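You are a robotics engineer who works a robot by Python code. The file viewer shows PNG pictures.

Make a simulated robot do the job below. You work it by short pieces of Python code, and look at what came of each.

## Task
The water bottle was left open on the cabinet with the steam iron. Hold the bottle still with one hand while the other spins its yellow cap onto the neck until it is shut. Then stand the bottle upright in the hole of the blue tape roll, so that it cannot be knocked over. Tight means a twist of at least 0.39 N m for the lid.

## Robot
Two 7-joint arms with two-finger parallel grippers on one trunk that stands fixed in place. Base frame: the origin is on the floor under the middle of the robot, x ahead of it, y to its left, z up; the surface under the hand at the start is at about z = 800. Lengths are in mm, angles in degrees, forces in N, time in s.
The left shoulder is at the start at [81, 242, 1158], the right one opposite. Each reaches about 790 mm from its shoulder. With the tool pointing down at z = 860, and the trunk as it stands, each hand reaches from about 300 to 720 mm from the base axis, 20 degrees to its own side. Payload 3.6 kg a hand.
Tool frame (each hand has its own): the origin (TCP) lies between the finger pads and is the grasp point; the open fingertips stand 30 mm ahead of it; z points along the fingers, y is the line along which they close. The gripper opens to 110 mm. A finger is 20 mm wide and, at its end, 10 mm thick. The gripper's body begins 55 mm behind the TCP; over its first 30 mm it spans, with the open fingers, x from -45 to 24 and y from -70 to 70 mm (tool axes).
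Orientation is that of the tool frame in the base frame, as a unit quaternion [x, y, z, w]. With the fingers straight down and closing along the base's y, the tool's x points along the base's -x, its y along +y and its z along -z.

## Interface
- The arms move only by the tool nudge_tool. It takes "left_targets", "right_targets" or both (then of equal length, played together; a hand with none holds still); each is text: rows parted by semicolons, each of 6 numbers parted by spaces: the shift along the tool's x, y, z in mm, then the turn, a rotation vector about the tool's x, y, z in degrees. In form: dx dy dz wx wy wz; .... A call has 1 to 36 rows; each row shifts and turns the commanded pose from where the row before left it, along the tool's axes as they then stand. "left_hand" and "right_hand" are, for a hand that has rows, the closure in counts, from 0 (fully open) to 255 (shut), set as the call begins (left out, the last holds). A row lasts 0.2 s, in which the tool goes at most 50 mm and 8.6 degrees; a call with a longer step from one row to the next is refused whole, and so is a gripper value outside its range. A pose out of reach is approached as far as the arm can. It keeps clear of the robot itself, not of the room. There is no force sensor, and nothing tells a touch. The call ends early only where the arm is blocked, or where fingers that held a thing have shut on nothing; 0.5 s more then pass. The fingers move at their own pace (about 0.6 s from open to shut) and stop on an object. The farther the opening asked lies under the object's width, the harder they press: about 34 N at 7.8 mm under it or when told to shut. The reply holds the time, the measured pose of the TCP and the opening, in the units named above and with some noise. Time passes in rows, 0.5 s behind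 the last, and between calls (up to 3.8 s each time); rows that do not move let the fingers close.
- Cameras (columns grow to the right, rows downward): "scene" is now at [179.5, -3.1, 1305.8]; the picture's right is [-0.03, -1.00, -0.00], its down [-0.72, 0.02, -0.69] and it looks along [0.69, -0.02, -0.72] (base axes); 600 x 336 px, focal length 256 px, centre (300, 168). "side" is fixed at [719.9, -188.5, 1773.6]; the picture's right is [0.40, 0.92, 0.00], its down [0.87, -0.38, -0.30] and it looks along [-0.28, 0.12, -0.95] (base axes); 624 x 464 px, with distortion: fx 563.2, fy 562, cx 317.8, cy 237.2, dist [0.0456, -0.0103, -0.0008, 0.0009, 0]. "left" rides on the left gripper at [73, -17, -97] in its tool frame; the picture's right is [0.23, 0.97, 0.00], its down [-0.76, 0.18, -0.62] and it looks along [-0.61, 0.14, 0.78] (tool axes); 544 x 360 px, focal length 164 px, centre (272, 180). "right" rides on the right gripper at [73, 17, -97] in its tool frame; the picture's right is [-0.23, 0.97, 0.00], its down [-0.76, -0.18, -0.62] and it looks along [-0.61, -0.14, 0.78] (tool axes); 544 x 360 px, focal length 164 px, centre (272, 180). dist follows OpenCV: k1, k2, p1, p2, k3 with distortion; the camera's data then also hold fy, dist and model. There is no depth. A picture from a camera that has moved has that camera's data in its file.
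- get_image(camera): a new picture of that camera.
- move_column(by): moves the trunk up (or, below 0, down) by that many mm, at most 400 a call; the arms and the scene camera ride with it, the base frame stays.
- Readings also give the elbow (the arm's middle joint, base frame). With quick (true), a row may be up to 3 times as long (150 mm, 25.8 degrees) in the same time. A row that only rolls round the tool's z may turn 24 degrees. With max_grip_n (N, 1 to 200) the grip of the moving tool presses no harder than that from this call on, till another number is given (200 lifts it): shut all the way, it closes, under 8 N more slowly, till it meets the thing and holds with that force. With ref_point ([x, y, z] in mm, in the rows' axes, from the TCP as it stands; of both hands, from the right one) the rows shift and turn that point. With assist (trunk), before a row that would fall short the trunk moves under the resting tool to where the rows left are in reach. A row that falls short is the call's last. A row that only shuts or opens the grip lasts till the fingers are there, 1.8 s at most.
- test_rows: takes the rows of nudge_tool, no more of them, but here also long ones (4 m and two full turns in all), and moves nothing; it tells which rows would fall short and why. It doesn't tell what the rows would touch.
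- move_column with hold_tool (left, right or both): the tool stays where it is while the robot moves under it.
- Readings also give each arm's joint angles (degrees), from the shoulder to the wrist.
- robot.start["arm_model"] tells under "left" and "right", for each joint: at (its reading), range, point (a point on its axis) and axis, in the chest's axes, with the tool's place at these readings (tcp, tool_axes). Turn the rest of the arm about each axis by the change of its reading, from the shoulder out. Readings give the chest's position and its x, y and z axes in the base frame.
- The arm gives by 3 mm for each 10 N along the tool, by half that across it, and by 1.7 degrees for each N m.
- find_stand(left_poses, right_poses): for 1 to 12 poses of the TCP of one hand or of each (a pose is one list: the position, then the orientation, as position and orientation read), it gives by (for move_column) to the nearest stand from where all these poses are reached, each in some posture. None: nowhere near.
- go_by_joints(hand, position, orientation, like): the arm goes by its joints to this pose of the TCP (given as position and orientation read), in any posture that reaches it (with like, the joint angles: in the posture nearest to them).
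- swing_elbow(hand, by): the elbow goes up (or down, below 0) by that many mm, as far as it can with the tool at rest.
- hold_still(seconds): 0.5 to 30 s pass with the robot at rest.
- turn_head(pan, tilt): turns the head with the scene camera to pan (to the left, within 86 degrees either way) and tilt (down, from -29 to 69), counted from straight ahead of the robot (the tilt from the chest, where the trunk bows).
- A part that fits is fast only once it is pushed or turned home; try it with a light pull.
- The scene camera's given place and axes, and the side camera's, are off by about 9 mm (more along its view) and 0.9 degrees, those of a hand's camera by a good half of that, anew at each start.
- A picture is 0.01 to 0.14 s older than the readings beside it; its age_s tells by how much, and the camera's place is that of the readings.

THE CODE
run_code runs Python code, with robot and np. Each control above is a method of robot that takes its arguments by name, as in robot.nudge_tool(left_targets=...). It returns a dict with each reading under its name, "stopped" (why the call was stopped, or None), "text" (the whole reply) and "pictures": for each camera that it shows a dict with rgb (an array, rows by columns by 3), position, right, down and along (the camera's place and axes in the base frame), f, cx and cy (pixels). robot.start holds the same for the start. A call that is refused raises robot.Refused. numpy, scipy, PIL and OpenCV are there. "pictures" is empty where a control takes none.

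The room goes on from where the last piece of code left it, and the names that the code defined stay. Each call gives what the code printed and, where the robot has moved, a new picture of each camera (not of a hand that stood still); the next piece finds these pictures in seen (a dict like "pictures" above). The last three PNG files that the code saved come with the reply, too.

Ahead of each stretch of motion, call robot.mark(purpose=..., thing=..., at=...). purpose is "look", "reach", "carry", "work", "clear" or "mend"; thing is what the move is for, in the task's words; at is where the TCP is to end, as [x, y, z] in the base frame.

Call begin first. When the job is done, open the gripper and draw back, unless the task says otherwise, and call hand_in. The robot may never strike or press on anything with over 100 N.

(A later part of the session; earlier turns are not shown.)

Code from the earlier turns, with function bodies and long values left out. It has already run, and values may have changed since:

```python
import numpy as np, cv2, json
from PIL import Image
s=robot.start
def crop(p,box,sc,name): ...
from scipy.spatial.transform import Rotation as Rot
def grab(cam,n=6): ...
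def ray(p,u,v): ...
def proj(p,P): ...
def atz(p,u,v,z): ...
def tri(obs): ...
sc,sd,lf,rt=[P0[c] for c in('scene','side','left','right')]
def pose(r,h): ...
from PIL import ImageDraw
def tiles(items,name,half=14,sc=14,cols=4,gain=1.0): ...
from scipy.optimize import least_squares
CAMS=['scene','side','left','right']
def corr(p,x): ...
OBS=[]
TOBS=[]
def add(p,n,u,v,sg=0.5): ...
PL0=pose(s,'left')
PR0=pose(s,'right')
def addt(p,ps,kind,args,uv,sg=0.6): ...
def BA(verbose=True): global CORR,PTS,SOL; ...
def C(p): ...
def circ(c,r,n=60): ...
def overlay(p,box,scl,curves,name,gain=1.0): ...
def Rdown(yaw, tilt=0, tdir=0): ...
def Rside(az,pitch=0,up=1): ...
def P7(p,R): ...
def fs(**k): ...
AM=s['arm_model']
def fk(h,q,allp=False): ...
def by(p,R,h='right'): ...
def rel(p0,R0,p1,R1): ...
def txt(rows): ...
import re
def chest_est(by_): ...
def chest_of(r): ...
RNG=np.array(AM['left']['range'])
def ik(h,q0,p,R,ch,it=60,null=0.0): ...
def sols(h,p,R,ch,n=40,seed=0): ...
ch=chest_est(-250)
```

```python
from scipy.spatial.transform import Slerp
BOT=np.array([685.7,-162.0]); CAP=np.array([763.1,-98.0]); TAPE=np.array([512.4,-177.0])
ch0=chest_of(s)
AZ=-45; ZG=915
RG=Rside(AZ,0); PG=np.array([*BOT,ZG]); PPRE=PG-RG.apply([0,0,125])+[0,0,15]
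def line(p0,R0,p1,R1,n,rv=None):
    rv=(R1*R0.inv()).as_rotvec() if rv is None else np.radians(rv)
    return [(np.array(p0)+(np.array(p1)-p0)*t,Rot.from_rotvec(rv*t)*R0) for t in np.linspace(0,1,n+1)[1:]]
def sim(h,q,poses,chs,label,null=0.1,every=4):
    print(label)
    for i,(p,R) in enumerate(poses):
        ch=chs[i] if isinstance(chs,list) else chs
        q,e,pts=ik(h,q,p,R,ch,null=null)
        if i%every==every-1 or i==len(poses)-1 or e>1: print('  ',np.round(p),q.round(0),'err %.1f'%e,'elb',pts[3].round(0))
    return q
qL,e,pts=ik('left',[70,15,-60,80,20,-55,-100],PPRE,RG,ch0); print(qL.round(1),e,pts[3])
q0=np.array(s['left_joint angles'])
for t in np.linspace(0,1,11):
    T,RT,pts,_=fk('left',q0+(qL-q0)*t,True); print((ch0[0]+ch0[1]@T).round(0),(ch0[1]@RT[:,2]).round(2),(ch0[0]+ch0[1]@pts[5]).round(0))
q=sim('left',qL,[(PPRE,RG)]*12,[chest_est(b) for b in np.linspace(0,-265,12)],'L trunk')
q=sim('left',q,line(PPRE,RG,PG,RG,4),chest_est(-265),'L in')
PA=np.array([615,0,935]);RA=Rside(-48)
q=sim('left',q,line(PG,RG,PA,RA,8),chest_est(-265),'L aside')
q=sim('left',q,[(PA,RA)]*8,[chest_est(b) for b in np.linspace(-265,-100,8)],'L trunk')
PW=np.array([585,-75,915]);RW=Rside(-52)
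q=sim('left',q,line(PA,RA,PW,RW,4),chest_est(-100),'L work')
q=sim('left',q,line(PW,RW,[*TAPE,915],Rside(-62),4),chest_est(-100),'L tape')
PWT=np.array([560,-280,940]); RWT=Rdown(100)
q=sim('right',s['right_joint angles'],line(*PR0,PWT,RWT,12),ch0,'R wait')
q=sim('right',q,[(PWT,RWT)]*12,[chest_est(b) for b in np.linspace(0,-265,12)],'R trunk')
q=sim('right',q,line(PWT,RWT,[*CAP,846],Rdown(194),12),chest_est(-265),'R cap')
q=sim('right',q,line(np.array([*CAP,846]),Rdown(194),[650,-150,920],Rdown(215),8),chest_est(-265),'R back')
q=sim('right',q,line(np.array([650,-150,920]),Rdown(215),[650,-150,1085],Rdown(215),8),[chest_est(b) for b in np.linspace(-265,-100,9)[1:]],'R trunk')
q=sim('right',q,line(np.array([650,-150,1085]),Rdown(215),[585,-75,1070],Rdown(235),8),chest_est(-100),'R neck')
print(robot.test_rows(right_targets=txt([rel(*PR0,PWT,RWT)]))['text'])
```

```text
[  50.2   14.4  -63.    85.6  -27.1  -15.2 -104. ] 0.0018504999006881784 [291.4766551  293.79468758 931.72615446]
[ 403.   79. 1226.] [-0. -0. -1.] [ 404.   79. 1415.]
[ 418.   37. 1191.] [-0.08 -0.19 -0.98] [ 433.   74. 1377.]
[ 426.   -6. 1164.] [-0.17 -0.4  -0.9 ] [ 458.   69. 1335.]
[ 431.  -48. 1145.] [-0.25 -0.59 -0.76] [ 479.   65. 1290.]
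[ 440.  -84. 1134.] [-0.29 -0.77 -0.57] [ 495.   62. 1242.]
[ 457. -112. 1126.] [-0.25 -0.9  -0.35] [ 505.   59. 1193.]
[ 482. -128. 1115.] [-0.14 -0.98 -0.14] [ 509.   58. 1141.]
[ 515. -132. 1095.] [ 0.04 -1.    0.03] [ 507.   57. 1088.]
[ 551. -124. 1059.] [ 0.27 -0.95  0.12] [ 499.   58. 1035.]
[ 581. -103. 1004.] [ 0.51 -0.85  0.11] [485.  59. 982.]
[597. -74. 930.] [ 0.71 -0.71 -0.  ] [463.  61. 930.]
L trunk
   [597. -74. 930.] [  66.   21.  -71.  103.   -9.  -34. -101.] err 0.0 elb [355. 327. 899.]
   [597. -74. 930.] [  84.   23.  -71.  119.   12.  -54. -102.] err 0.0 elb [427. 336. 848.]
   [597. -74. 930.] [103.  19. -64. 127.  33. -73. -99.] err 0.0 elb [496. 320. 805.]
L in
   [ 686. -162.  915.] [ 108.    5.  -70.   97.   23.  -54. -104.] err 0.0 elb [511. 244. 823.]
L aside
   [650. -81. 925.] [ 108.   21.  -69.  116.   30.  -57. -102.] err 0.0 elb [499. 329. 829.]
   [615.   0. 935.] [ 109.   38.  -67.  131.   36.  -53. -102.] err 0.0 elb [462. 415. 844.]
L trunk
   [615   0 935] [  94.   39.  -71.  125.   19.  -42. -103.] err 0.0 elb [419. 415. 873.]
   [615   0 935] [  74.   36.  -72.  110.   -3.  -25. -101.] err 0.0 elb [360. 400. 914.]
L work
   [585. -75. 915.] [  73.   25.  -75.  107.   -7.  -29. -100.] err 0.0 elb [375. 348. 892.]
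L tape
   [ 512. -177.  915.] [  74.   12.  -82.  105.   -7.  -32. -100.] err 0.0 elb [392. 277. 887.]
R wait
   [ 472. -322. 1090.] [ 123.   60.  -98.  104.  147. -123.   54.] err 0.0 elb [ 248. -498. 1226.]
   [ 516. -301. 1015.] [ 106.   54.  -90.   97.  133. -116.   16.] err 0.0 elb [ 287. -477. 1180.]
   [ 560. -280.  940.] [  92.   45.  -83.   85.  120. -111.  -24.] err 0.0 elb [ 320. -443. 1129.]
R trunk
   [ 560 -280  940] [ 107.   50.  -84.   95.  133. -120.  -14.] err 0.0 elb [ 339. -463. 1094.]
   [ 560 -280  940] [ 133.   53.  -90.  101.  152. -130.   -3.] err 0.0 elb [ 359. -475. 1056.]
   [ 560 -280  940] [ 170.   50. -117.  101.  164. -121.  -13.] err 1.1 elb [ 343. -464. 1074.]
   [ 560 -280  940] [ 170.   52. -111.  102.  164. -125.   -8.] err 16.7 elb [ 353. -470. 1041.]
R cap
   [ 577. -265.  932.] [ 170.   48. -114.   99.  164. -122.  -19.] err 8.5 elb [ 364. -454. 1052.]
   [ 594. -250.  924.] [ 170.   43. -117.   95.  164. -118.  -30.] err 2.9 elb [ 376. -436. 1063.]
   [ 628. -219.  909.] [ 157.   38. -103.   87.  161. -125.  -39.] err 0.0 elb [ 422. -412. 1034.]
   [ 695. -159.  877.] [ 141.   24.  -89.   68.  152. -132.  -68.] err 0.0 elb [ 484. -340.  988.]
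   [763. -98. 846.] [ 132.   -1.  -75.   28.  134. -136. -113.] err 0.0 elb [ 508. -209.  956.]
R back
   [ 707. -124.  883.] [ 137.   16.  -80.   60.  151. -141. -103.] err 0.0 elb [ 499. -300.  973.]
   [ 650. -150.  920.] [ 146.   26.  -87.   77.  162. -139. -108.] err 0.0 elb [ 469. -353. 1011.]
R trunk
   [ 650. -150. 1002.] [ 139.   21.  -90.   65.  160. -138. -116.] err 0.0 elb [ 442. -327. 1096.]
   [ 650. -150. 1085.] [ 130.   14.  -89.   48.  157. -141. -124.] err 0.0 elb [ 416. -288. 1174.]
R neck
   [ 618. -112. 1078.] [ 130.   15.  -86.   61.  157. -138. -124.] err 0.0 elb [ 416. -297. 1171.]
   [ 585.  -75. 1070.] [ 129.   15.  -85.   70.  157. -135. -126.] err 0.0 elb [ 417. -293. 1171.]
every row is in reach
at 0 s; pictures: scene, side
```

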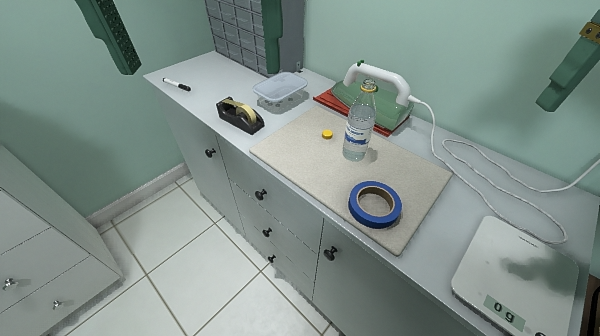

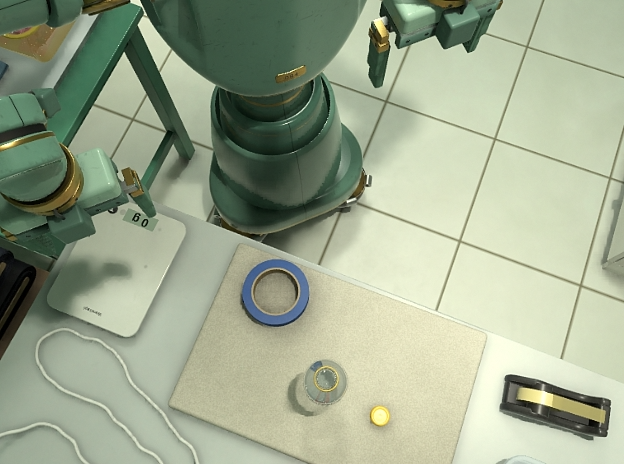

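```python
from scipy.interpolate import PchipInterpolator
from scipy.ndimage import gaussian_filter1d
CMD={'left':PL0,'right':PR0}; LAST=s
def dense(p0,R0,wps,smooth=0.0):
    # wps: list of (p,R[,base rotvec deg]); returns dense poses along rounded polyline
    P=[np.array(p0,float)];Rs=[R0]
    for w in wps:
        p1=np.array(w[0],float); rv=np.radians(w[2]) if len(w)>2 else (w[1]*Rs[-1].inv()).as_rotvec()
        n=int(max(2,np.hypot(np.linalg.norm(p1-P[-1]),np.degrees(np.linalg.norm(rv))*2)*4)); a,Ra=P[-1],Rs[-1]
        for t in np.linspace(0,1,n+1)[1:]: P.append(a+(p1-a)*t); Rs.append(Rot.from_rotvec(rv*t)*Ra)
    P=np.array(P)
    if smooth>0:
        k=min(len(P)-1,int(smooth*16)); E=np.vstack([2*P[0]-P[k:0:-1],P,2*P[-1]-P[-2:-k-2:-1]])
        P=gaussian_filter1d(E,smooth*4,axis=0)[k:-k]; P[-1]=wps[-1][0]
    return P,Rot.concatenate(Rs)
def cost(D,v,w):
    P,Rs=D; return np.concatenate([[0],np.cumsum(np.maximum(np.maximum(np.linalg.norm(np.diff(P,axis=0),axis=1)/v,np.degrees((Rs[:-1].inv()*Rs[1:]).magnitude())/w),1e-9))])
def prof(n,r):
    v=np.minimum(1,np.minimum(np.arange(1,n+1),np.arange(n,0,-1))/(r+1.0)); return v
def plan(left=None,right=None,v=38,w=8.0,smooth=0,ramp=3,n=None):
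    Ds={h:dense(*CMD[h],x,smooth) for h,x in(('left',left),('right',right)) if x}
    cs={h:cost(D,v[h] if isinstance(v,dict) else v,w) for h,D in Ds.items()}
    if n is None:
        n=1
        while prof(n,ramp).sum()<max(c[-1] for c in cs.values()): n+=1
    u=np.cumsum(prof(n,ramp)); u/=u[-1]; out={}
    for h,(P,Rs) in Ds.items():
        c=cs[h]; t=np.minimum(u*c[-1],c[-1]); Rr=Slerp(c,Rs)(t)
        out[h]=[(np.array([np.interp(x,c,P[:,k]) for k in range(3)]),Rr[i]) for i,x in enumerate(t)]
    return out
def rows_of(pl):
    k={}
    for h,ps in pl.items():
        prev=CMD[h]; rows=[]
        for p,R in ps: rows.append(rel(*prev,p,R)); prev=(p,R)
        k[h+'_targets']=txt(rows)
    return k
def test(pl): print(len(next(iter(pl.values()))),'rows:',robot.test_rows(**rows_of(pl))['text'])
def report(r):
    global LAST; LAST=r
    print('t',r.get('t'),'stopped',r['stopped'])
    for h in('left','right'):
        p,R=pose(r,h)
        print(h,p,'dp',(p-CMD[h][0]).round(1),'dR',np.degrees((R*CMD[h][1].inv()).as_rotvec()).round(2),'open',r[h+'_opening'],'q',r[h+'_joint angles'],'elb',r[h+'_elbow'])
    print('chest',r['chest position'],'pitch %.1f'%np.degrees(np.arcsin(r['chest axes'][2][0])),r['trunk travel left (down, up)'],r['head pan, tilt'])
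def go(pl,**kw):
    r=robot.nudge_tool(**rows_of(pl),**kw)
    for h in pl: CMD[h]=pl[h][-1]
    report(r); return r
PWT=np.array([615,-325,925]); RWT=Rdown(100,8,0)
q=sim('right',s['right_joint angles'],line(*PR0,PWT,RWT,12),ch0,'R wait')
q=sim('right',q,[(PWT,RWT)]*12,[chest_est(b) for b in np.linspace(0,-265,12)],'R trunk')
q=sim('right',q,line(PWT,RWT,[*CAP,846],Rdown(194),12),chest_est(-265),'R cap')
PPRE=PG-RG.apply([0,0,140])+[0,0,15]
for like in([50,14,-63,85,-27,-15,-104],[65,17,-85,88,-40,-20,-70],[80,17,-105,88,-50,-25,-50]):
    qL,e,pts=ik('left',like,PPRE,RG,ch0); print(qL.round(1),pts[3])
    q=sim('left',qL,[(PPRE,RG)]*12,[chest_est(b) for b in np.linspace(0,-265,12)],'L trunk')
test(plan(right=[(PWT,RWT)],w=8.4,ramp=2))
```

```text
R wait
   [ 490. -337. 1085.] [ 121.   60.  -97.  101.  142. -123.   50.] err 0.0 elb [ 251. -498. 1221.]
   [ 552. -331. 1005.] [ 102.   54.  -87.   91.  123. -112.    7.] err 0.0 elb [ 289. -477. 1168.]
   [ 615. -325.  925.] [  88.   44.  -79.   74.  108. -101.  -40.] err 0.0 elb [ 322. -438. 1114.]
R trunk
   [ 615 -325  925] [ 101.   50.  -77.   86.  118. -112.  -29.] err 0.0 elb [ 338. -464. 1072.]
   [ 615 -325  925] [ 123.   55.  -80.   94.  136. -126.  -16.] err 0.0 elb [ 361. -481. 1024.]
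   [ 615 -325  925] [ 151.   55.  -89.   93.  157. -138.   -6.] err 0.0 elb [ 380. -481.  987.]
R cap
   [ 664. -249.  899.] [ 141.   41.  -84.   84.  151. -135.  -36.] err 0.0 elb [ 440. -426.  978.]
   [ 714. -174.  872.] [ 135.   24.  -80.   66.  146. -136.  -68.] err 0.0 elb [ 490. -345.  963.]
   [763. -98. 846.] [ 132.   -1.  -71.   28.  131. -138. -112.] err 0.0 elb [ 508. -208.  953.]
[  49.1   16.9  -63.2   89.4  -26.3  -16.5 -104. ] [285.19782473 307.53115268 929.58658798]
L trunk
   [587. -63. 930.] [  65.   23.  -71.  106.   -9.  -35. -102.] err 0.0 elb [348. 339. 896.]
   [587. -63. 930.] [  83.   25.  -70.  122.   13.  -55. -102.] err 0.0 elb [421. 346. 844.]
   [587. -63. 930.] [102.  21. -63. 131.  34. -75. -99.] err 0.0 elb [493. 327. 801.]
[ 61.5  20.8 -80.7  89.4 -42.  -26.7 -69.1] [321.00306005 325.28613399 974.49361014]
L trunk
   [587. -63. 930.] [ 76.  25. -84. 106. -17. -40. -81.] err 0.0 elb [374. 350. 941.]
   [587. -63. 930.] [ 94.  27. -81. 122.   8. -56. -87.] err 0.0 elb [437. 358. 891.]
   [587. -63. 930.] [112.  24. -72. 131.  32. -73. -89.] err 0.0 elb [497. 345. 847.]
[ 74.7  20.8 -98.9  89.4 -42.1 -38.8 -47.9] [ 352.67974123  325.52930658 1025.75896688]
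L trunk
   [587. -63. 930.] [ 86.  26. -96. 106. -20. -45. -65.] err 0.0 elb [392. 350. 982.]
   [587. -63. 930.] [102.  28. -90. 122.   6. -58. -76.] err 0.0 elb [446. 361. 929.]
   [587. -63. 930.] [119.  26. -79. 131.  30. -71. -81.] err 0.0 elb [497. 353. 883.]
14 rows: every row is in reach
at 0 s; pictures: scene, side
```

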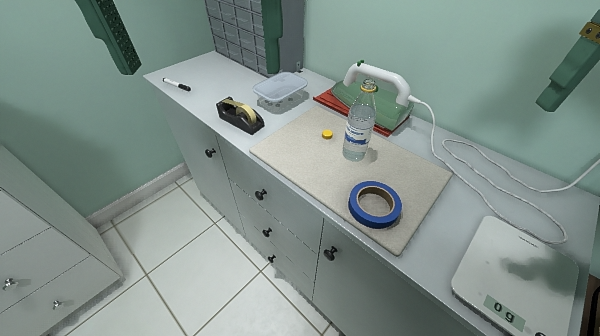

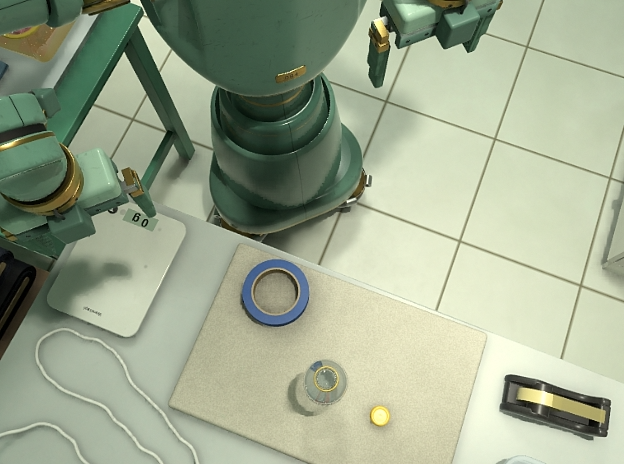

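```python
robot.mark(purpose='reach',thing='yellow cap',at=[float(v) for v in PWT])
r=go(plan(right=[(PWT,RWT)],w=8.4,ramp=2),right_hand=116)
robot.mark(purpose='reach',thing='water bottle',at=[float(v) for v in PPRE])
try:
    r=robot.go_by_joints(hand='left',position=[float(v) for v in PPRE],orientation=[float(v) for v in RG.as_quat()],like=[61.5,20.8,-80.7,89.4,-42,-26.7,-69.1])
    CMD['left']=(PPRE.copy(),RG); report(r)
except robot.Refused as e: print('refused',e)
```

```text
t 3.8 stopped None
left [ 403.3   79.6 1225.5] dp [ 0.  -0.2  0.3] dR [ 0.    0.11 -0.  ] open 110.1 q [141.6, 24.4, -93.9, 96.6, -92.9, 122.5, -148.4] elb [305.3, 344.7, 1352.7]
right [ 613.9 -323.8  927. ] dp [-1.1  1.2  2. ] dR [ 0.22  0.04 -0.14] open 59.9 q [88.9, 44.1, -79.3, 73.8, 109.1, -100.7, -39.6] elb [321.2, -437.7, 1118.2]
chest [62.4, -0.3, 1161.4] pitch 9.9 [-274.0, 489.0] [-1.9, 46.2]
t 7.1 stopped None
left [587.3 -62.8 929.9] dp [ 0.6  0.2 -0.1] dR [0.   0.   0.28] open 110.1 q [61.5, 20.8, -80.7, 89.6, -41.4, -27.1, -69.4] elb [319.8, 326.2, 974.6]
right [ 614.  -323.7  927. ] dp [-1.   1.3  2. ] dR [ 0.22  0.04 -0.14] open 59.9 q [88.9, 44.1, -79.3, 73.8, 109.1, -100.7, -39.6] elb [321.2, -437.7, 1118.2]
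chest [62.5, -0.3, 1161.3] pitch 9.9 [-274.0, 489.0] [-1.9, 46.2]
at 7 s; pictures: scene, right, left, side
```

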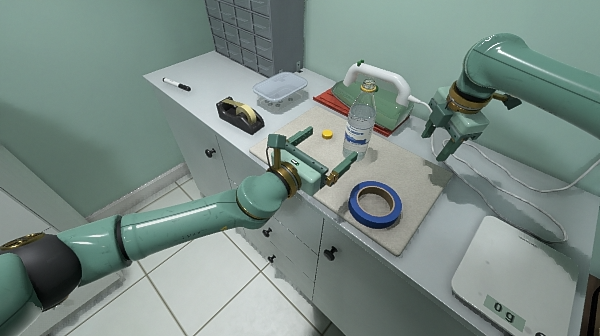

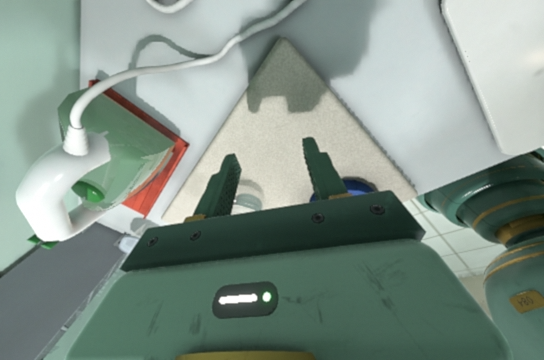

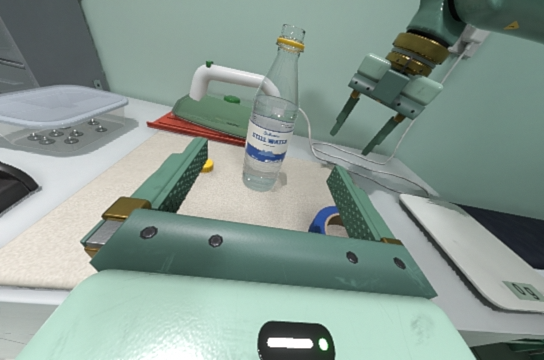

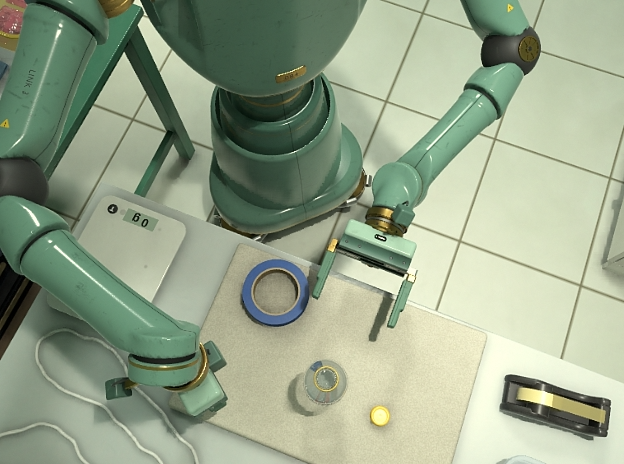

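```python
def grabs(cams=CAMS,n=6):
    o={}
    for c in cams:
        ps=[robot.get_image(camera=c)['pictures'][c] for i in range(n)]
        q=dict(ps[-1])
        for k in('rgb','position','right','down','along'): q[k]=np.mean([np.asarray(p[k],float) for p in ps],0)
        q['name']=c; q['sd']=np.std([p['position'] for p in ps],0); o[c]=q
    return o
P1=grabs(); S1=LAST
for c in CAMS: print(c,P1[c]['position'],P1[c]['sd'])
cur=[circ([*BOT,1014.6],16.5),circ([*BOT,1028],13),circ([*BOT,813],27),circ([*BOT,940],31),circ([*BOT,880],31),circ([*CAP,825.5],15.5),circ([*CAP,813],15.5),circ([*TAPE,837],56.5),circ([*TAPE,837],38),circ([*TAPE,813],56.5)]
overlay(P1['left'],(190,10,350,240),6,cur,'a.png')
overlay(P1['right'],(140,20,430,230),5,cur,'b.png')
cv1=tiles([(P1['left'],291,40),(P1['left'],334,130),(P1['left'],366,150),(P1['left'],208,165),(P1['side'],393,320),(P1['side'],317,292),(P1['scene'],308,131),(P1['scene'],352,157),(P1['scene'],427,134),(P1['scene'],442,155),(P1['right'],236,162),(P1['right'],307,147)],'c.png',half=18,sc=11,gain=1.3)
```

```text
scene [ 179.7   -3.1 1305.7] [0. 0. 0.]
side [ 719.9 -188.5 1773.6] [0. 0. 0.]
left [ 530.6   18.5 1003.6] [0. 0. 0.]
right [ 597.6 -399.3 1022.5] [0. 0. 0.]
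at 7 s; pictures: a.png, b.png, c.png
```

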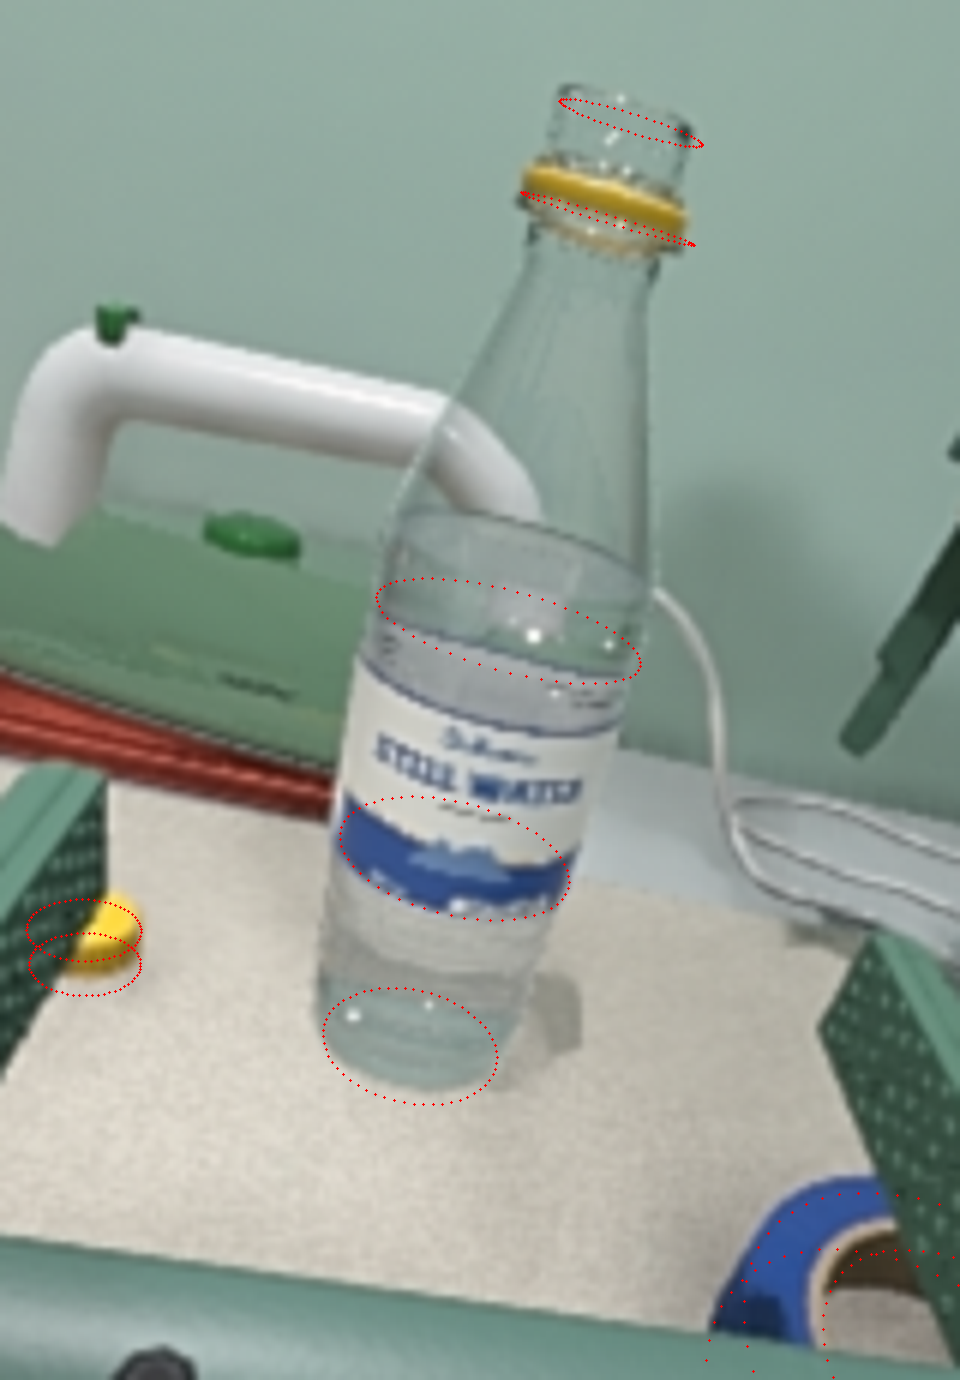

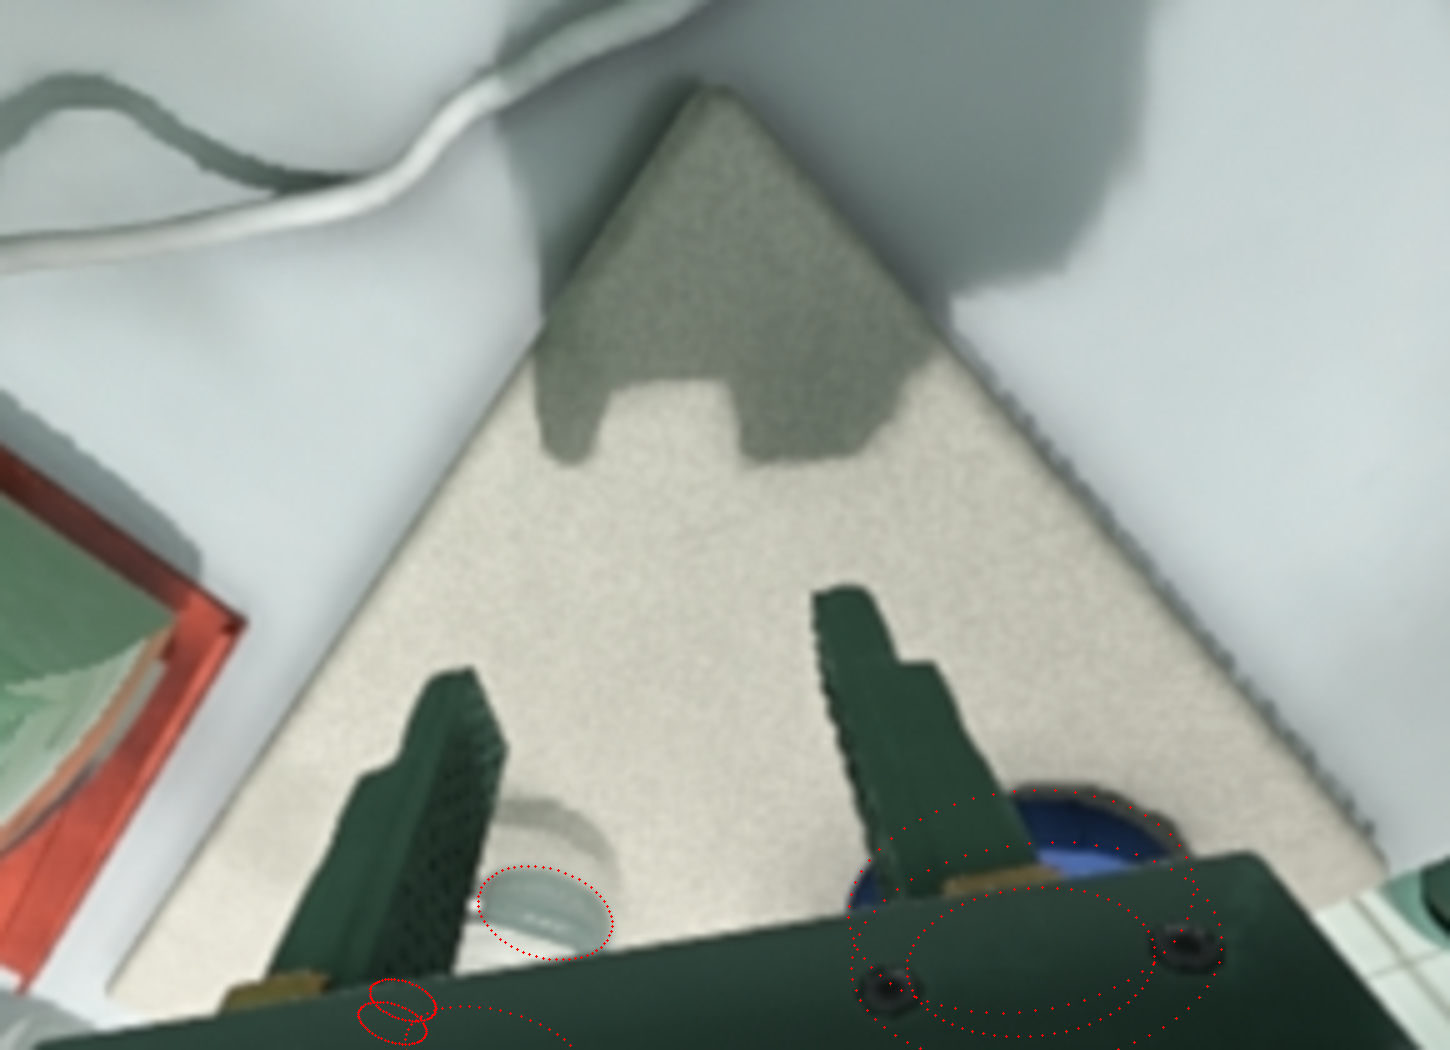

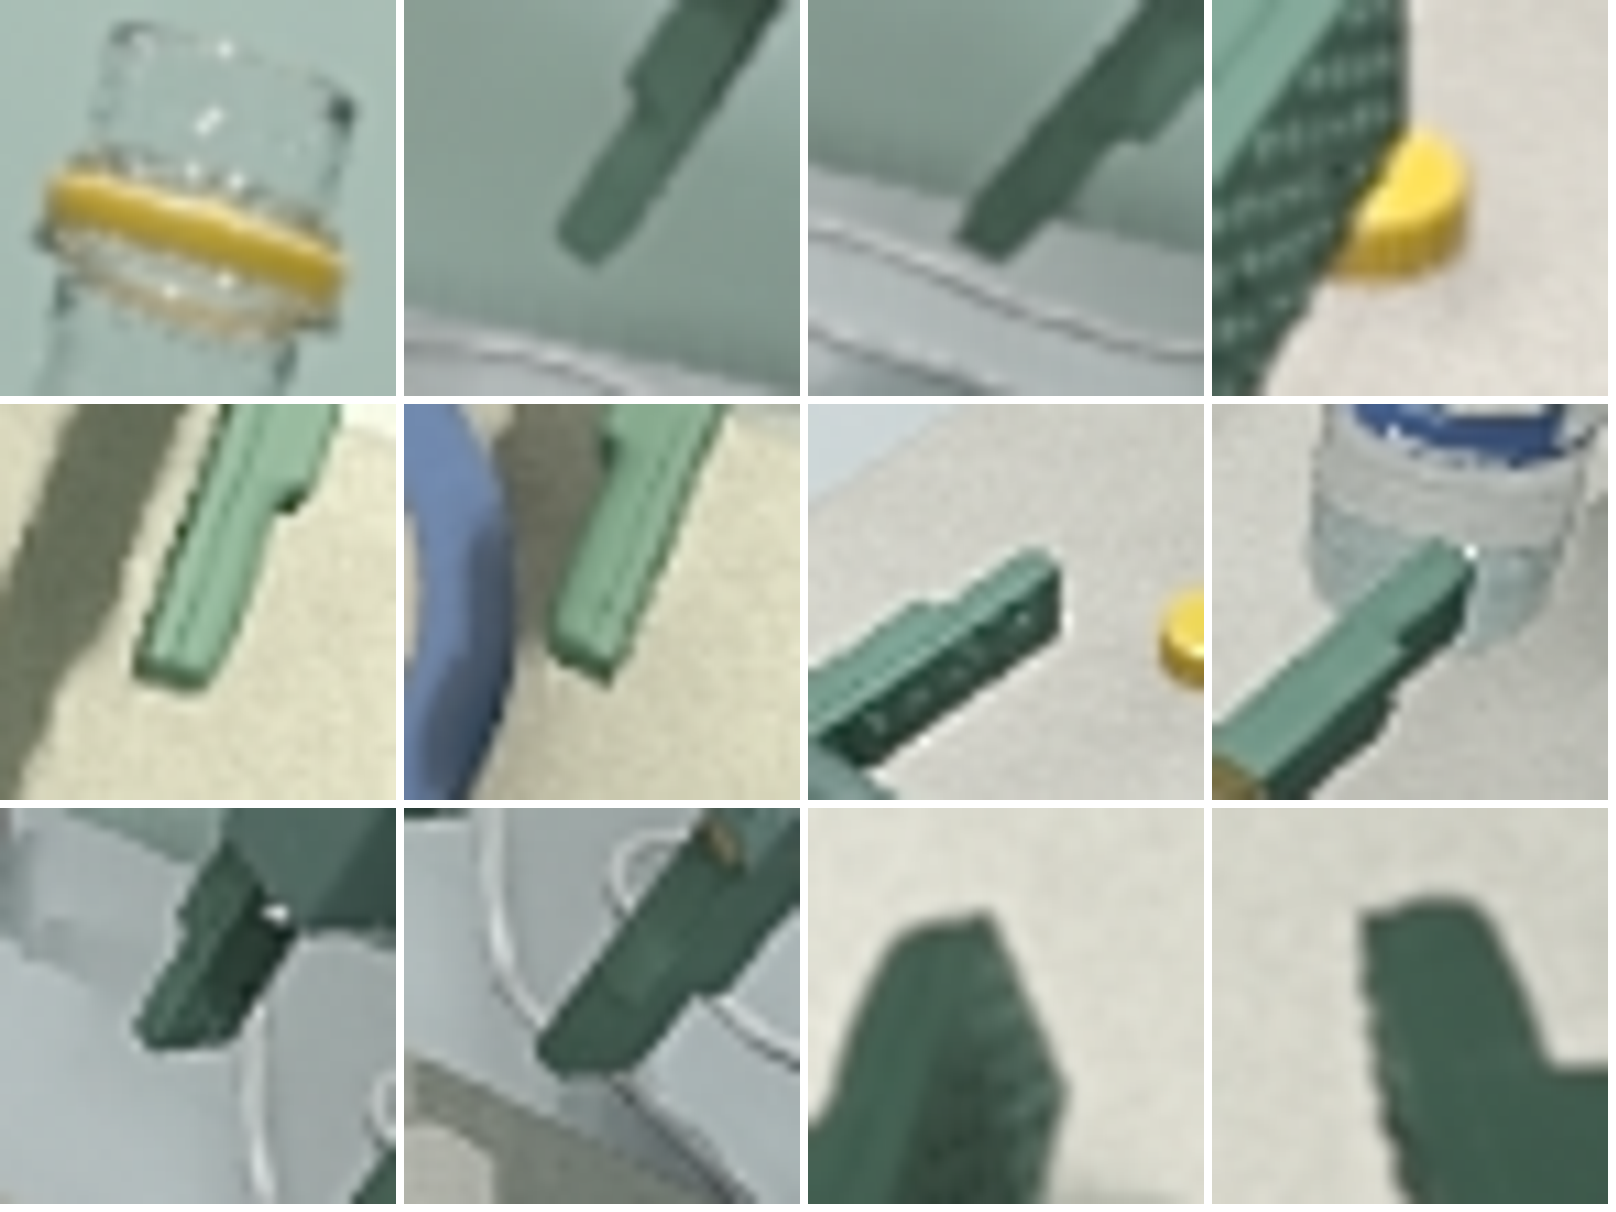

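```python
from scipy.ndimage import map_coordinates, gaussian_filter
PL1=pose(S1,'left');PR1=pose(S1,'right')
for c,ps,hw in [('left',PR1,30),('side',PL1,55),('scene',PL1,55),('scene',PR1,30),('right',PR1,30)]:
    for sy in(-1,1):
        print(c,sy*hw,proj(C(P1[c]),ps[0]+ps[1].apply([[9.3,sy*hw,30],[-9.3,sy*hw,30]])).round(1).tolist())
for xy in [(594,269),(954,236),(131,676),(607,689),(1059,570),(1061,632),(238,1042),(990,908),(1072,1090),(1358,910)]: print(xy,np.round(cv1(*xy),1))
DIRS=np.stack([np.cos(np.linspace(0,2*np.pi,180,endpoint=False)),np.sin(np.linspace(0,2*np.pi,180,endpoint=False))],1)
def shape(n,G):
    if n=='cap': return np.vstack([circ([G['cx'],G['cy'],G['zb']],G['cr']),circ([G['cx'],G['cy'],G['zb']+G['ch']-1],G['cr']),circ([G['cx'],G['cy'],G['zb']+G['ch']],G['cr']-1)])
    if n=='tape': return np.vstack([circ([G['tx'],G['ty'],G['zb']],G['tR']),circ([G['tx'],G['ty'],G['zb']+G['th']],G['tR'])])
    if n=='tin': return circ([G['tx'],G['ty'],G['zb']+G['th']],G['tr'])
    if n=='ring': return np.vstack([circ([G['bx'],G['by'],G['rz']],G['rr']),circ([G['bx'],G['by'],G['rz']-G['rh']],G['rr'])])
GEO=dict(cx=763.1,cy=-98,zb=815,cr=15.5,ch=12,tx=512.4,ty=-177,tR=56.5,tr=41,th=24,bx=685.7,by=-162,rz=1017,rh=4,rr=16)
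def chan(p,kind):
    a=np.asarray(p['rgb'],float)
    if kind=='y': return ((a[...,0]+a[...,1])/2-a[...,2])/(a.max(-1)+15)
    if kind=='b': return (a[...,2]-a[...,0])/(a.max(-1)+15)
def edgepts(p,X,kind,sign=1,span=3.5,keep=None,n=36,minc=0.15):
    uv=proj(C(p),X); I=chan(p,kind); out=[]
    hull=cv2.convexHull(uv.astype(np.float32))[:,0].astype(float); hull=np.vstack([hull,hull[:1]])
    L=np.concatenate([[0],np.cumsum(np.linalg.norm(np.diff(hull,axis=0),axis=1))]); cen=hull.mean(0)
    at=lambda l:np.array([np.interp(l%L[-1],L,hull[:,k]) for k in(0,1)])
    for l in np.linspace(0,L[-1],n,endpoint=False):
        a=at(l); t=at(l+.5)-at(l-.5); nn=np.array([t[1],-t[0]]); nn/=np.linalg.norm(nn); nn*=np.sign(nn@(a-cen))*sign
        ts=np.linspace(-span,span,57); pts=a+ts[:,None]*nn
        v=map_coordinates(I,[pts[:,1]-.5,pts[:,0]-.5],order=1)
        g=np.gradient(gaussian_filter1d(v,4)); i=np.argmin(g); w=int(1.5/(ts[1]-ts[0]))
        if i<4 or i>52: continue
        lo,hi=max(0,i-w),min(56,i+w)
        if v[lo]-v[hi]<minc: continue
        gg=np.clip(-g[lo:hi+1],0,None); e=a+nn*(ts[lo:hi+1]@gg/gg.sum())
        if keep is None or keep(*e): out.append(e)
    return np.array(out)
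def sd_(q,X,pts):
    h=(proj(q,X)@DIRS.T).max(0); return (pts@DIRS.T-h).max(1)
SPEC=[(sc,'cap',None),(sd,'cap',None),(lf,'cap',None),(P1['left'],'cap',lambda u,v:u>209.5 or (v>171 and u>202)),
(sc,'tape',None),(sd,'tape',None),(lf,'tape',None),(rt,'tape',lambda u,v:v<127),(sc,'tin',None),(sd,'tin',None),(lf,'tin',None),(rt,'tin',None),
(P1['left'],'tape',lambda u,v:u<334 and v<229),(P1['left'],'tin',lambda u,v:u<338 and v<231),(P1['right'],'tape',lambda u,v:u>346 and v<188),
(sd,'ring',None),(sc,'ring',lambda u,v:v>86.5),(P1['left'],'ring',lambda u,v:v<45+(u-291)*0.29)]
def extract():
    global EOBS
    EOBS=[(p,n,edgepts(p,shape(n,GEO),'y' if n in('cap','ring') else 'b',-1 if n=='tin' else 1,span=4.5 if p is P1['left'] else 3,keep=k,minc=0.1)) for p,n,k in SPEC]
extract(); print([(p['name'],n,len(e)) for p,n,e in EOBS])
def showe(E,name,W=380,cols=5):
    out=Image.new('RGB',(cols*W,W*((len(E)+cols-1)//cols)))
    for i,(p,n,e) in enumerate(E):
        if not len(e): continue
        c=((e.max(0)+e.min(0))/2).round().astype(int); h=int(np.ptp(e,axis=0).max()/2+6)
        im=Image.fromarray(np.asarray(p['rgb']).astype(np.uint8)).crop((c[0]-h,c[1]-h,c[0]+h,c[1]+h)).resize((W,W),Image.BICUBIC); d=ImageDraw.Draw(im)
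        for u,v in (e-c+h)*W/(2*h): d.ellipse([u-2,v-2,u+2,v+2],fill=(255,0,0))
        out.paste(im,((i%cols)*W,(i//cols)*W))
    out.save(name)
showe(EOBS,'a.png')
```

```text
left -30 [[337.1, 136.1], [334.4, 138.2]]
left 30 [[363.0, 152.3], [361.3, 155.2]]
side -55 [[387.9, 325.3], [386.4, 327.2]]
side 55 [[318.7, 298.2], [318.6, 300.5]]
scene -55 [[313.6, 127.1], [313.2, 133.5]]
scene 55 [[354.1, 150.0], [352.7, 156.5]]
scene -30 [[430.4, 137.5], [423.3, 138.6]]
scene 30 [[443.2, 157.0], [435.8, 158.2]]
right -30 [[236.6, 152.5], [243.6, 168.9]]
right 30 [[303.1, 137.9], [305.5, 156.4]]
(594, 269) [333.3 136.5]
(954, 236) [361.3 153.5]
(131, 676) [386.9 326.7]
(607, 689) [317.5 299.9]
(1059, 570) [312.8 128.1]
(1061, 632) [313.  133.7]
(238, 1042) [430.6 137.3]
(990, 908) [234.5 153.1]
(1072, 1090) [242.  169.6]
(1358, 910) [302.3 138.3]
[('scene', 'cap', 36), ('side', 'cap', 36), ('left', 'cap', 36), ('left', 'cap', 16), ('scene', 'tape', 36), ('side', 'tape', 36), ('left', 'tape', 36), ('right', 'tape', 29), ('scene', 'tin', 36), ('side', 'tin', 36), ('left', 'tin', 36), ('right', 'tin', 36), ('left', 'tape', 5), ('left', 'tin', 4), ('right', 'tape', 5), ('side', 'ring', 36), ('scene', 'ring', 19), ('left', 'ring', 17)]
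at 7 s; pictures: a.png
```

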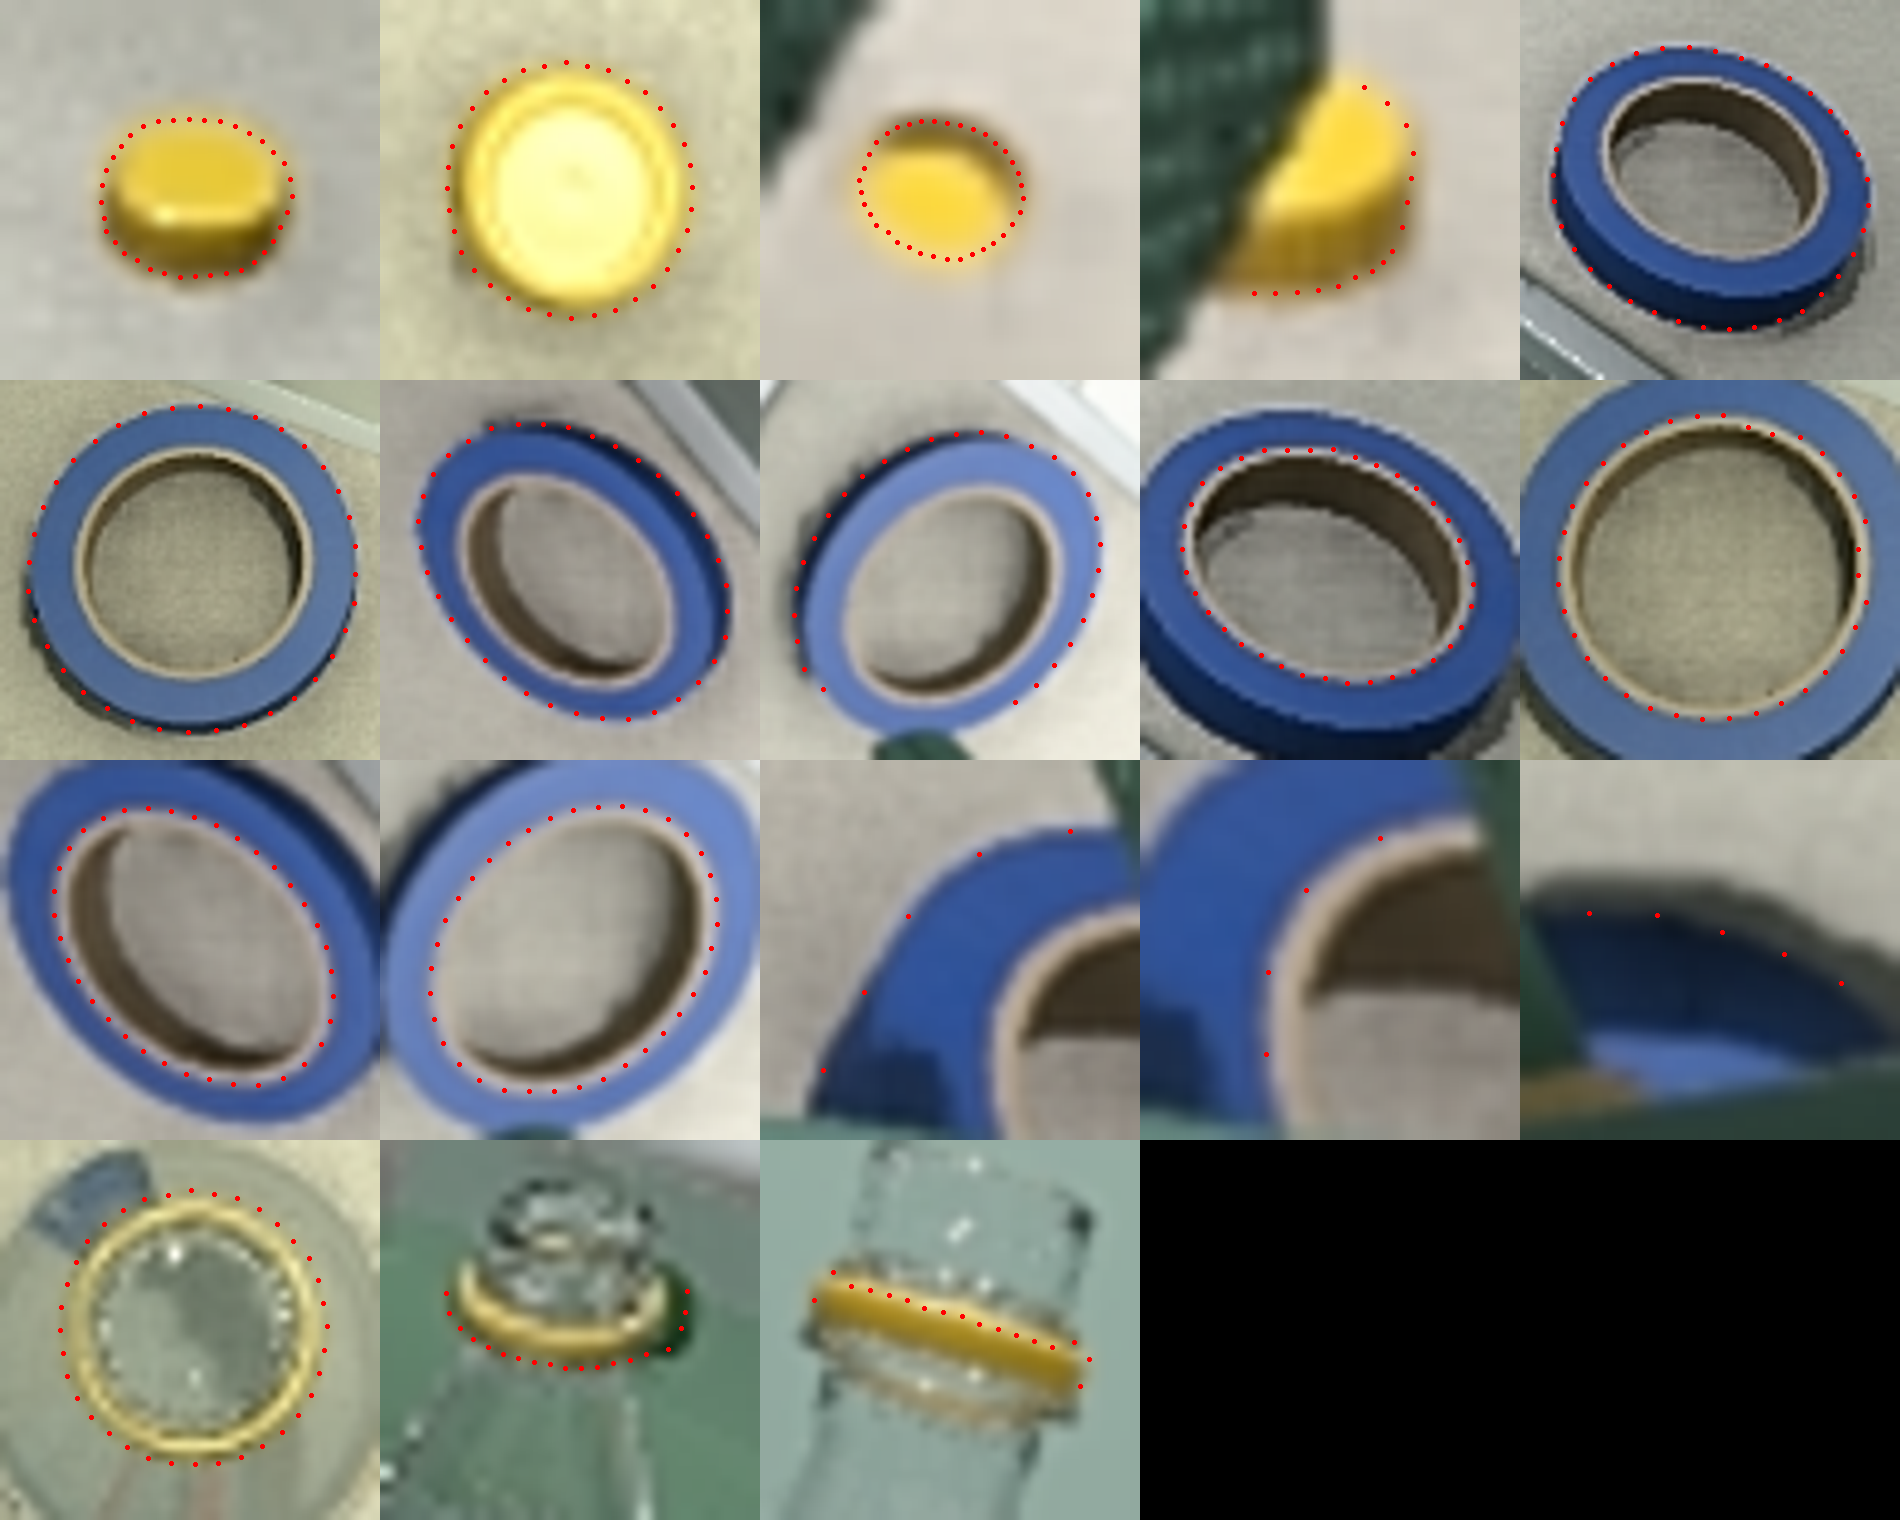

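```python
addt(P1['left'],PR1,'tip',(-1,-30),cv1(594,269));addt(P1['left'],PR1,'tip',(-1,30),cv1(954,236))
addt(P1['side'],PL1,'tip',(-1,-55),cv1(131,678));addt(P1['side'],PL1,'tip',(-1,55),cv1(609,689))
addt(P1['scene'],PL1,'tip',(1,-55),cv1(1061,566));addt(P1['scene'],PL1,'tip',(-1,-55),cv1(1061,632));addt(P1['scene'],PR1,'tip',(1,-30),cv1(238,1042))
addt(P1['right'],PR1,'tip',(1,-30),cv1(990,908));addt(P1['right'],PR1,'tip',(-1,-30),cv1(1072,1090));addt(P1['right'],PR1,'tip',(1,30),cv1(1358,910))
OBS[:]=[o for o in OBS if o[1] not in('cap','tape','ring')]
add(P1['right'],'bB',140+712/5,20+72/5,1.5)
SPEC[-2]=(sc,'ring',lambda u,v:v>87.5 and u<374)
def BA(verbose=True):
    global CORR,PTS,SOL,GEO,FG
    names=sorted({o[1] for o in OBS if isinstance(o[1],str)})
    X0=[tri([(o[0],o[2],o[3]) for o in OBS if o[1]==n])[0] for n in names]
    gk=list(GEO); i1=34+3*len(names); i2=i1+len(gk)
    x0=np.concatenate([np.concatenate([CORR[c] for c in CAMS]),[407,457,400,45],[9.3,30,23,-62.8,24.7,45],np.ravel(X0),[GEO[k] for k in gk],np.zeros(len(EOBS))])
    def res(x,show=False):
        Cc={c:x[6*i:6*i+6] for i,c in enumerate(CAMS)}; T=x[24:28]; G=x[28:34]; P=dict(zip(names,x[34:i1].reshape(-1,3))); GG=dict(zip(gk,x[i1:i2]))
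        cache={}
        def cp(p):
            if id(p) not in cache: cache[id(p)]=corr(p,Cc[p['name']])
            return cache[id(p)]
        r=[]
        a=np.radians(T[3]); e1=np.array([np.cos(a),np.sin(a),0]); e2=np.array([np.sin(a),-np.cos(a),0])
        for p,n,u,v,sg in OBS:
            X=P[n] if isinstance(n,str) else np.array([T[0],T[1],0])+T[2]*(n[1]*e1+n[2]*e2)
            e=proj(cp(p),X)[0]-[u,v]; r+=list(e/sg)
            if show and np.abs(e/sg).max()>1.8: print(p['name'],n,e.round(2))
        for p,(t,R),k,ar,u,v,sg in TOBS:
            L=[ar[0]*G[0],ar[1],G[1]] if k=='tip' else [G[2],ar[0]*G[4+ar[1]],G[3]]
            e=proj(cp(p),t+R.apply(L))[0]-[u,v]; r+=list(e/sg)
            if show and np.abs(e/sg).max()>1.8: print(p['name'],k,ar,e.round(2))
        for (p,n,e),b in zip(EOBS,x[i2:]):
            if len(e):
                d=sd_(cp(p),shape(n,GG),e)-b; r+=list(d/(0.25*np.sqrt(max(1,len(e)/5))))
                if show: print(p['name'],n,'bias %.2f rms %.2f'%(b,np.sqrt(np.mean(d**2))),end=' | ')
            r.append(b/0.35)
        for c in CAMS:
            k=1 if c in('scene','side') else 0.6
            r+=list(Cc[c]/(k*np.array([6,6,10,.6,.6,.6])))
        r+=[(G[1]-30)/0.7]
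        r+=[(P[b][2]-P['bA'][2])/1.0 for b in('bB','bC','bD')]
        r+=list((x[i1:i2]-x0[i1:i2])/20)+[(GG['rh']-4)/1.0]
        return np.array(r)
    SOL=least_squares(res,x0,x_scale='jac'); x=SOL.x
    sig=np.sqrt(np.diag(np.linalg.inv(SOL.jac.T@SOL.jac)))
    CORR={c:x[6*i:6*i+6] for i,c in enumerate(CAMS)}; PTS=dict(zip(names,x[34:i1].reshape(-1,3))); GEO=dict(zip(gk,x[i1:i2])); FG=x[28:34]
    if verbose:
        res(x,True); print('\nrms',np.sqrt(np.mean(SOL.fun**2)))
        for c in CAMS: print(c,CORR[c].round(2))
        print(x[24:34].round(2)); print({n:PTS[n].round(1).tolist() for n in names})
        print('; '.join('%s %.1f±%.1f'%(k,GEO[k],s_) for k,s_ in zip(gk,sig[i1:i2])))
extract();BA(False);extract();BA()
```

```text
scene ('tile', 2, 0) [1.06 0.14]
left ('tile', 1, 1) [ 1.48 -1.12]
right tip (1, 55) [-1.2 -0.1]
left tip (-1, -30) [1.35 0.48]
right tip (1, -30) [ 1.57 -0.57]
right tip (-1, -30) [ 1.16 -0.64]
scene cap bias -0.09 rms 0.16 | side cap bias 0.35 rms 0.10 | left cap bias -0.25 rms 0.16 | left cap bias -0.08 rms 0.20 | scene tape bias 0.07 rms 0.15 | side tape bias 0.27 rms 0.29 | left tape bias -0.28 rms 0.22 | right tape bias -0.21 rms 0.23 | scene tin bias -0.04 rms 0.13 | side tin bias -0.17 rms 0.50 | left tin bias 0.15 rms 0.18 | right tin bias 0.04 rms 0.09 | left tape bias -0.08 rms 0.07 | left tin bias 0.24 rms 0.13 | right tape bias 0.06 rms 0.11 | side ring bias 0.70 rms 0.14 | scene ring bias 0.26 rms 0.08 | left ring bias -0.64 rms 0.49 | 
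rms 0.5298106483182079
scene [-7.1  -2.54  9.63 -0.87  0.26 -0.34]
side [-3.44  1.03 -2.12 -0.25  0.13 -0.61]
left [-1.02 -4.11 -0.35  0.23  0.09 -0.  ]
right [ 2.49  2.39 -4.98 -0.54 -0.07  0.27]
[408.89 459.33 400.57  45.12   9.36  28.43  22.22 -63.97  25.25  45.99]
{'bA': [399.0, -201.3, 810.7], 'bB': [614.3, -408.1, 810.9], 'bC': [716.1, 128.0, 810.7], 'bD': [931.1, -81.2, 810.7], 'cabL': [1175.8, 598.4, 796.2], 'red1': [952.2, -66.8, 829.4], 'spot1': [378.9, -367.9, 817.7], 'spot2': [323.8, -323.9, 818.7], 'zero': [301.8, -344.1, 818.7]}
cx 764.3±0.5; cy -97.4±0.4; zb 818.4±0.5; cr 15.6±0.4; ch 10.0±0.9; tx 513.9±0.3; ty -176.5±0.3; tR 55.8±0.3; tr 41.4±0.3; th 22.2±0.5; bx 686.4±0.4; by -161.4±0.4; rz 1018.4±0.4; rh 4.7±0.7; rr 16.3±0.3
at 7 s; pictures: none, as the robot has not moved
```

```python
BOT=np.array([GEO['bx'],GEO['by']]);CAP=np.array([GEO['cx'],GEO['cy']]);TAPE=np.array([GEO['tx'],GEO['ty']])
robot.mark(purpose='reach',thing='water bottle and yellow cap',at=[float(v) for v in PPRE])
r=robot.move_column(by=-265,hold_tool='both'); report(r); print(r['text'][:200])
if r['stopped'] is None:
    robot.mark(purpose='look',thing='water bottle and yellow cap',at=[float(v) for v in PPRE])
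    r=robot.turn_head(pan=-20,tilt=10); report(r)
```

```text
t 11.7 stopped None
left [586.6 -61.7 930.7] dp [-0.1  1.3  0.7] dR [ 0.04 -0.11  0.03] open 110.1 q [113.0, 25.2, -74.1, 129.6, 31.0, -70.7, -86.8] elb [492.5, 346.6, 859.2]
right [ 614.5 -325.2  927.8] dp [-0.5 -0.2  2.8] dR [ 0.29  0.12 -0.14] open 59.9 q [146.8, 54.1, -84.6, 91.8, 157.6, -141.7, -4.1] elb [383.2, -476.7, 982.2]
chest [180.9, -0.1, 898.4] pitch 30.1 [-9.0, 754.0] [-1.9, 46.2]
t: 11.7
left_position: [586.6, -61.7, 930.7]
left_orientation: [0.653, -0.271, 0.654, 0.27]
left_opening: 110.1
left_joint angles: [113.0, 25.2, -74.1, 129.6, 31.0, -70.7, -86.8]
left_elbow: [492.5, 3
t 13.1 stopped None
left [588.1 -62.7 929.4] dp [ 1.4  0.3 -0.6] dR [ 0.07 -0.03  0.21] open 110.1 q [112.9, 25.2, -74.1, 129.6, 31.0, -70.6, -86.8] elb [492.4, 351.4, 856.7]
right [ 614.5 -323.2  927.6] dp [-0.5  1.8  2.6] dR [ 0.29  0.12 -0.14] open 59.9 q [146.7, 54.1, -84.6, 91.9, 157.5, -141.6, -4.1] elb [383.2, -476.7, 982.2]
chest [181.3, -0.1, 898.3] pitch 30.1 [-9.0, 754.0] [-20.0, 9.9]
at 13 s; pictures: scene, left, side
```

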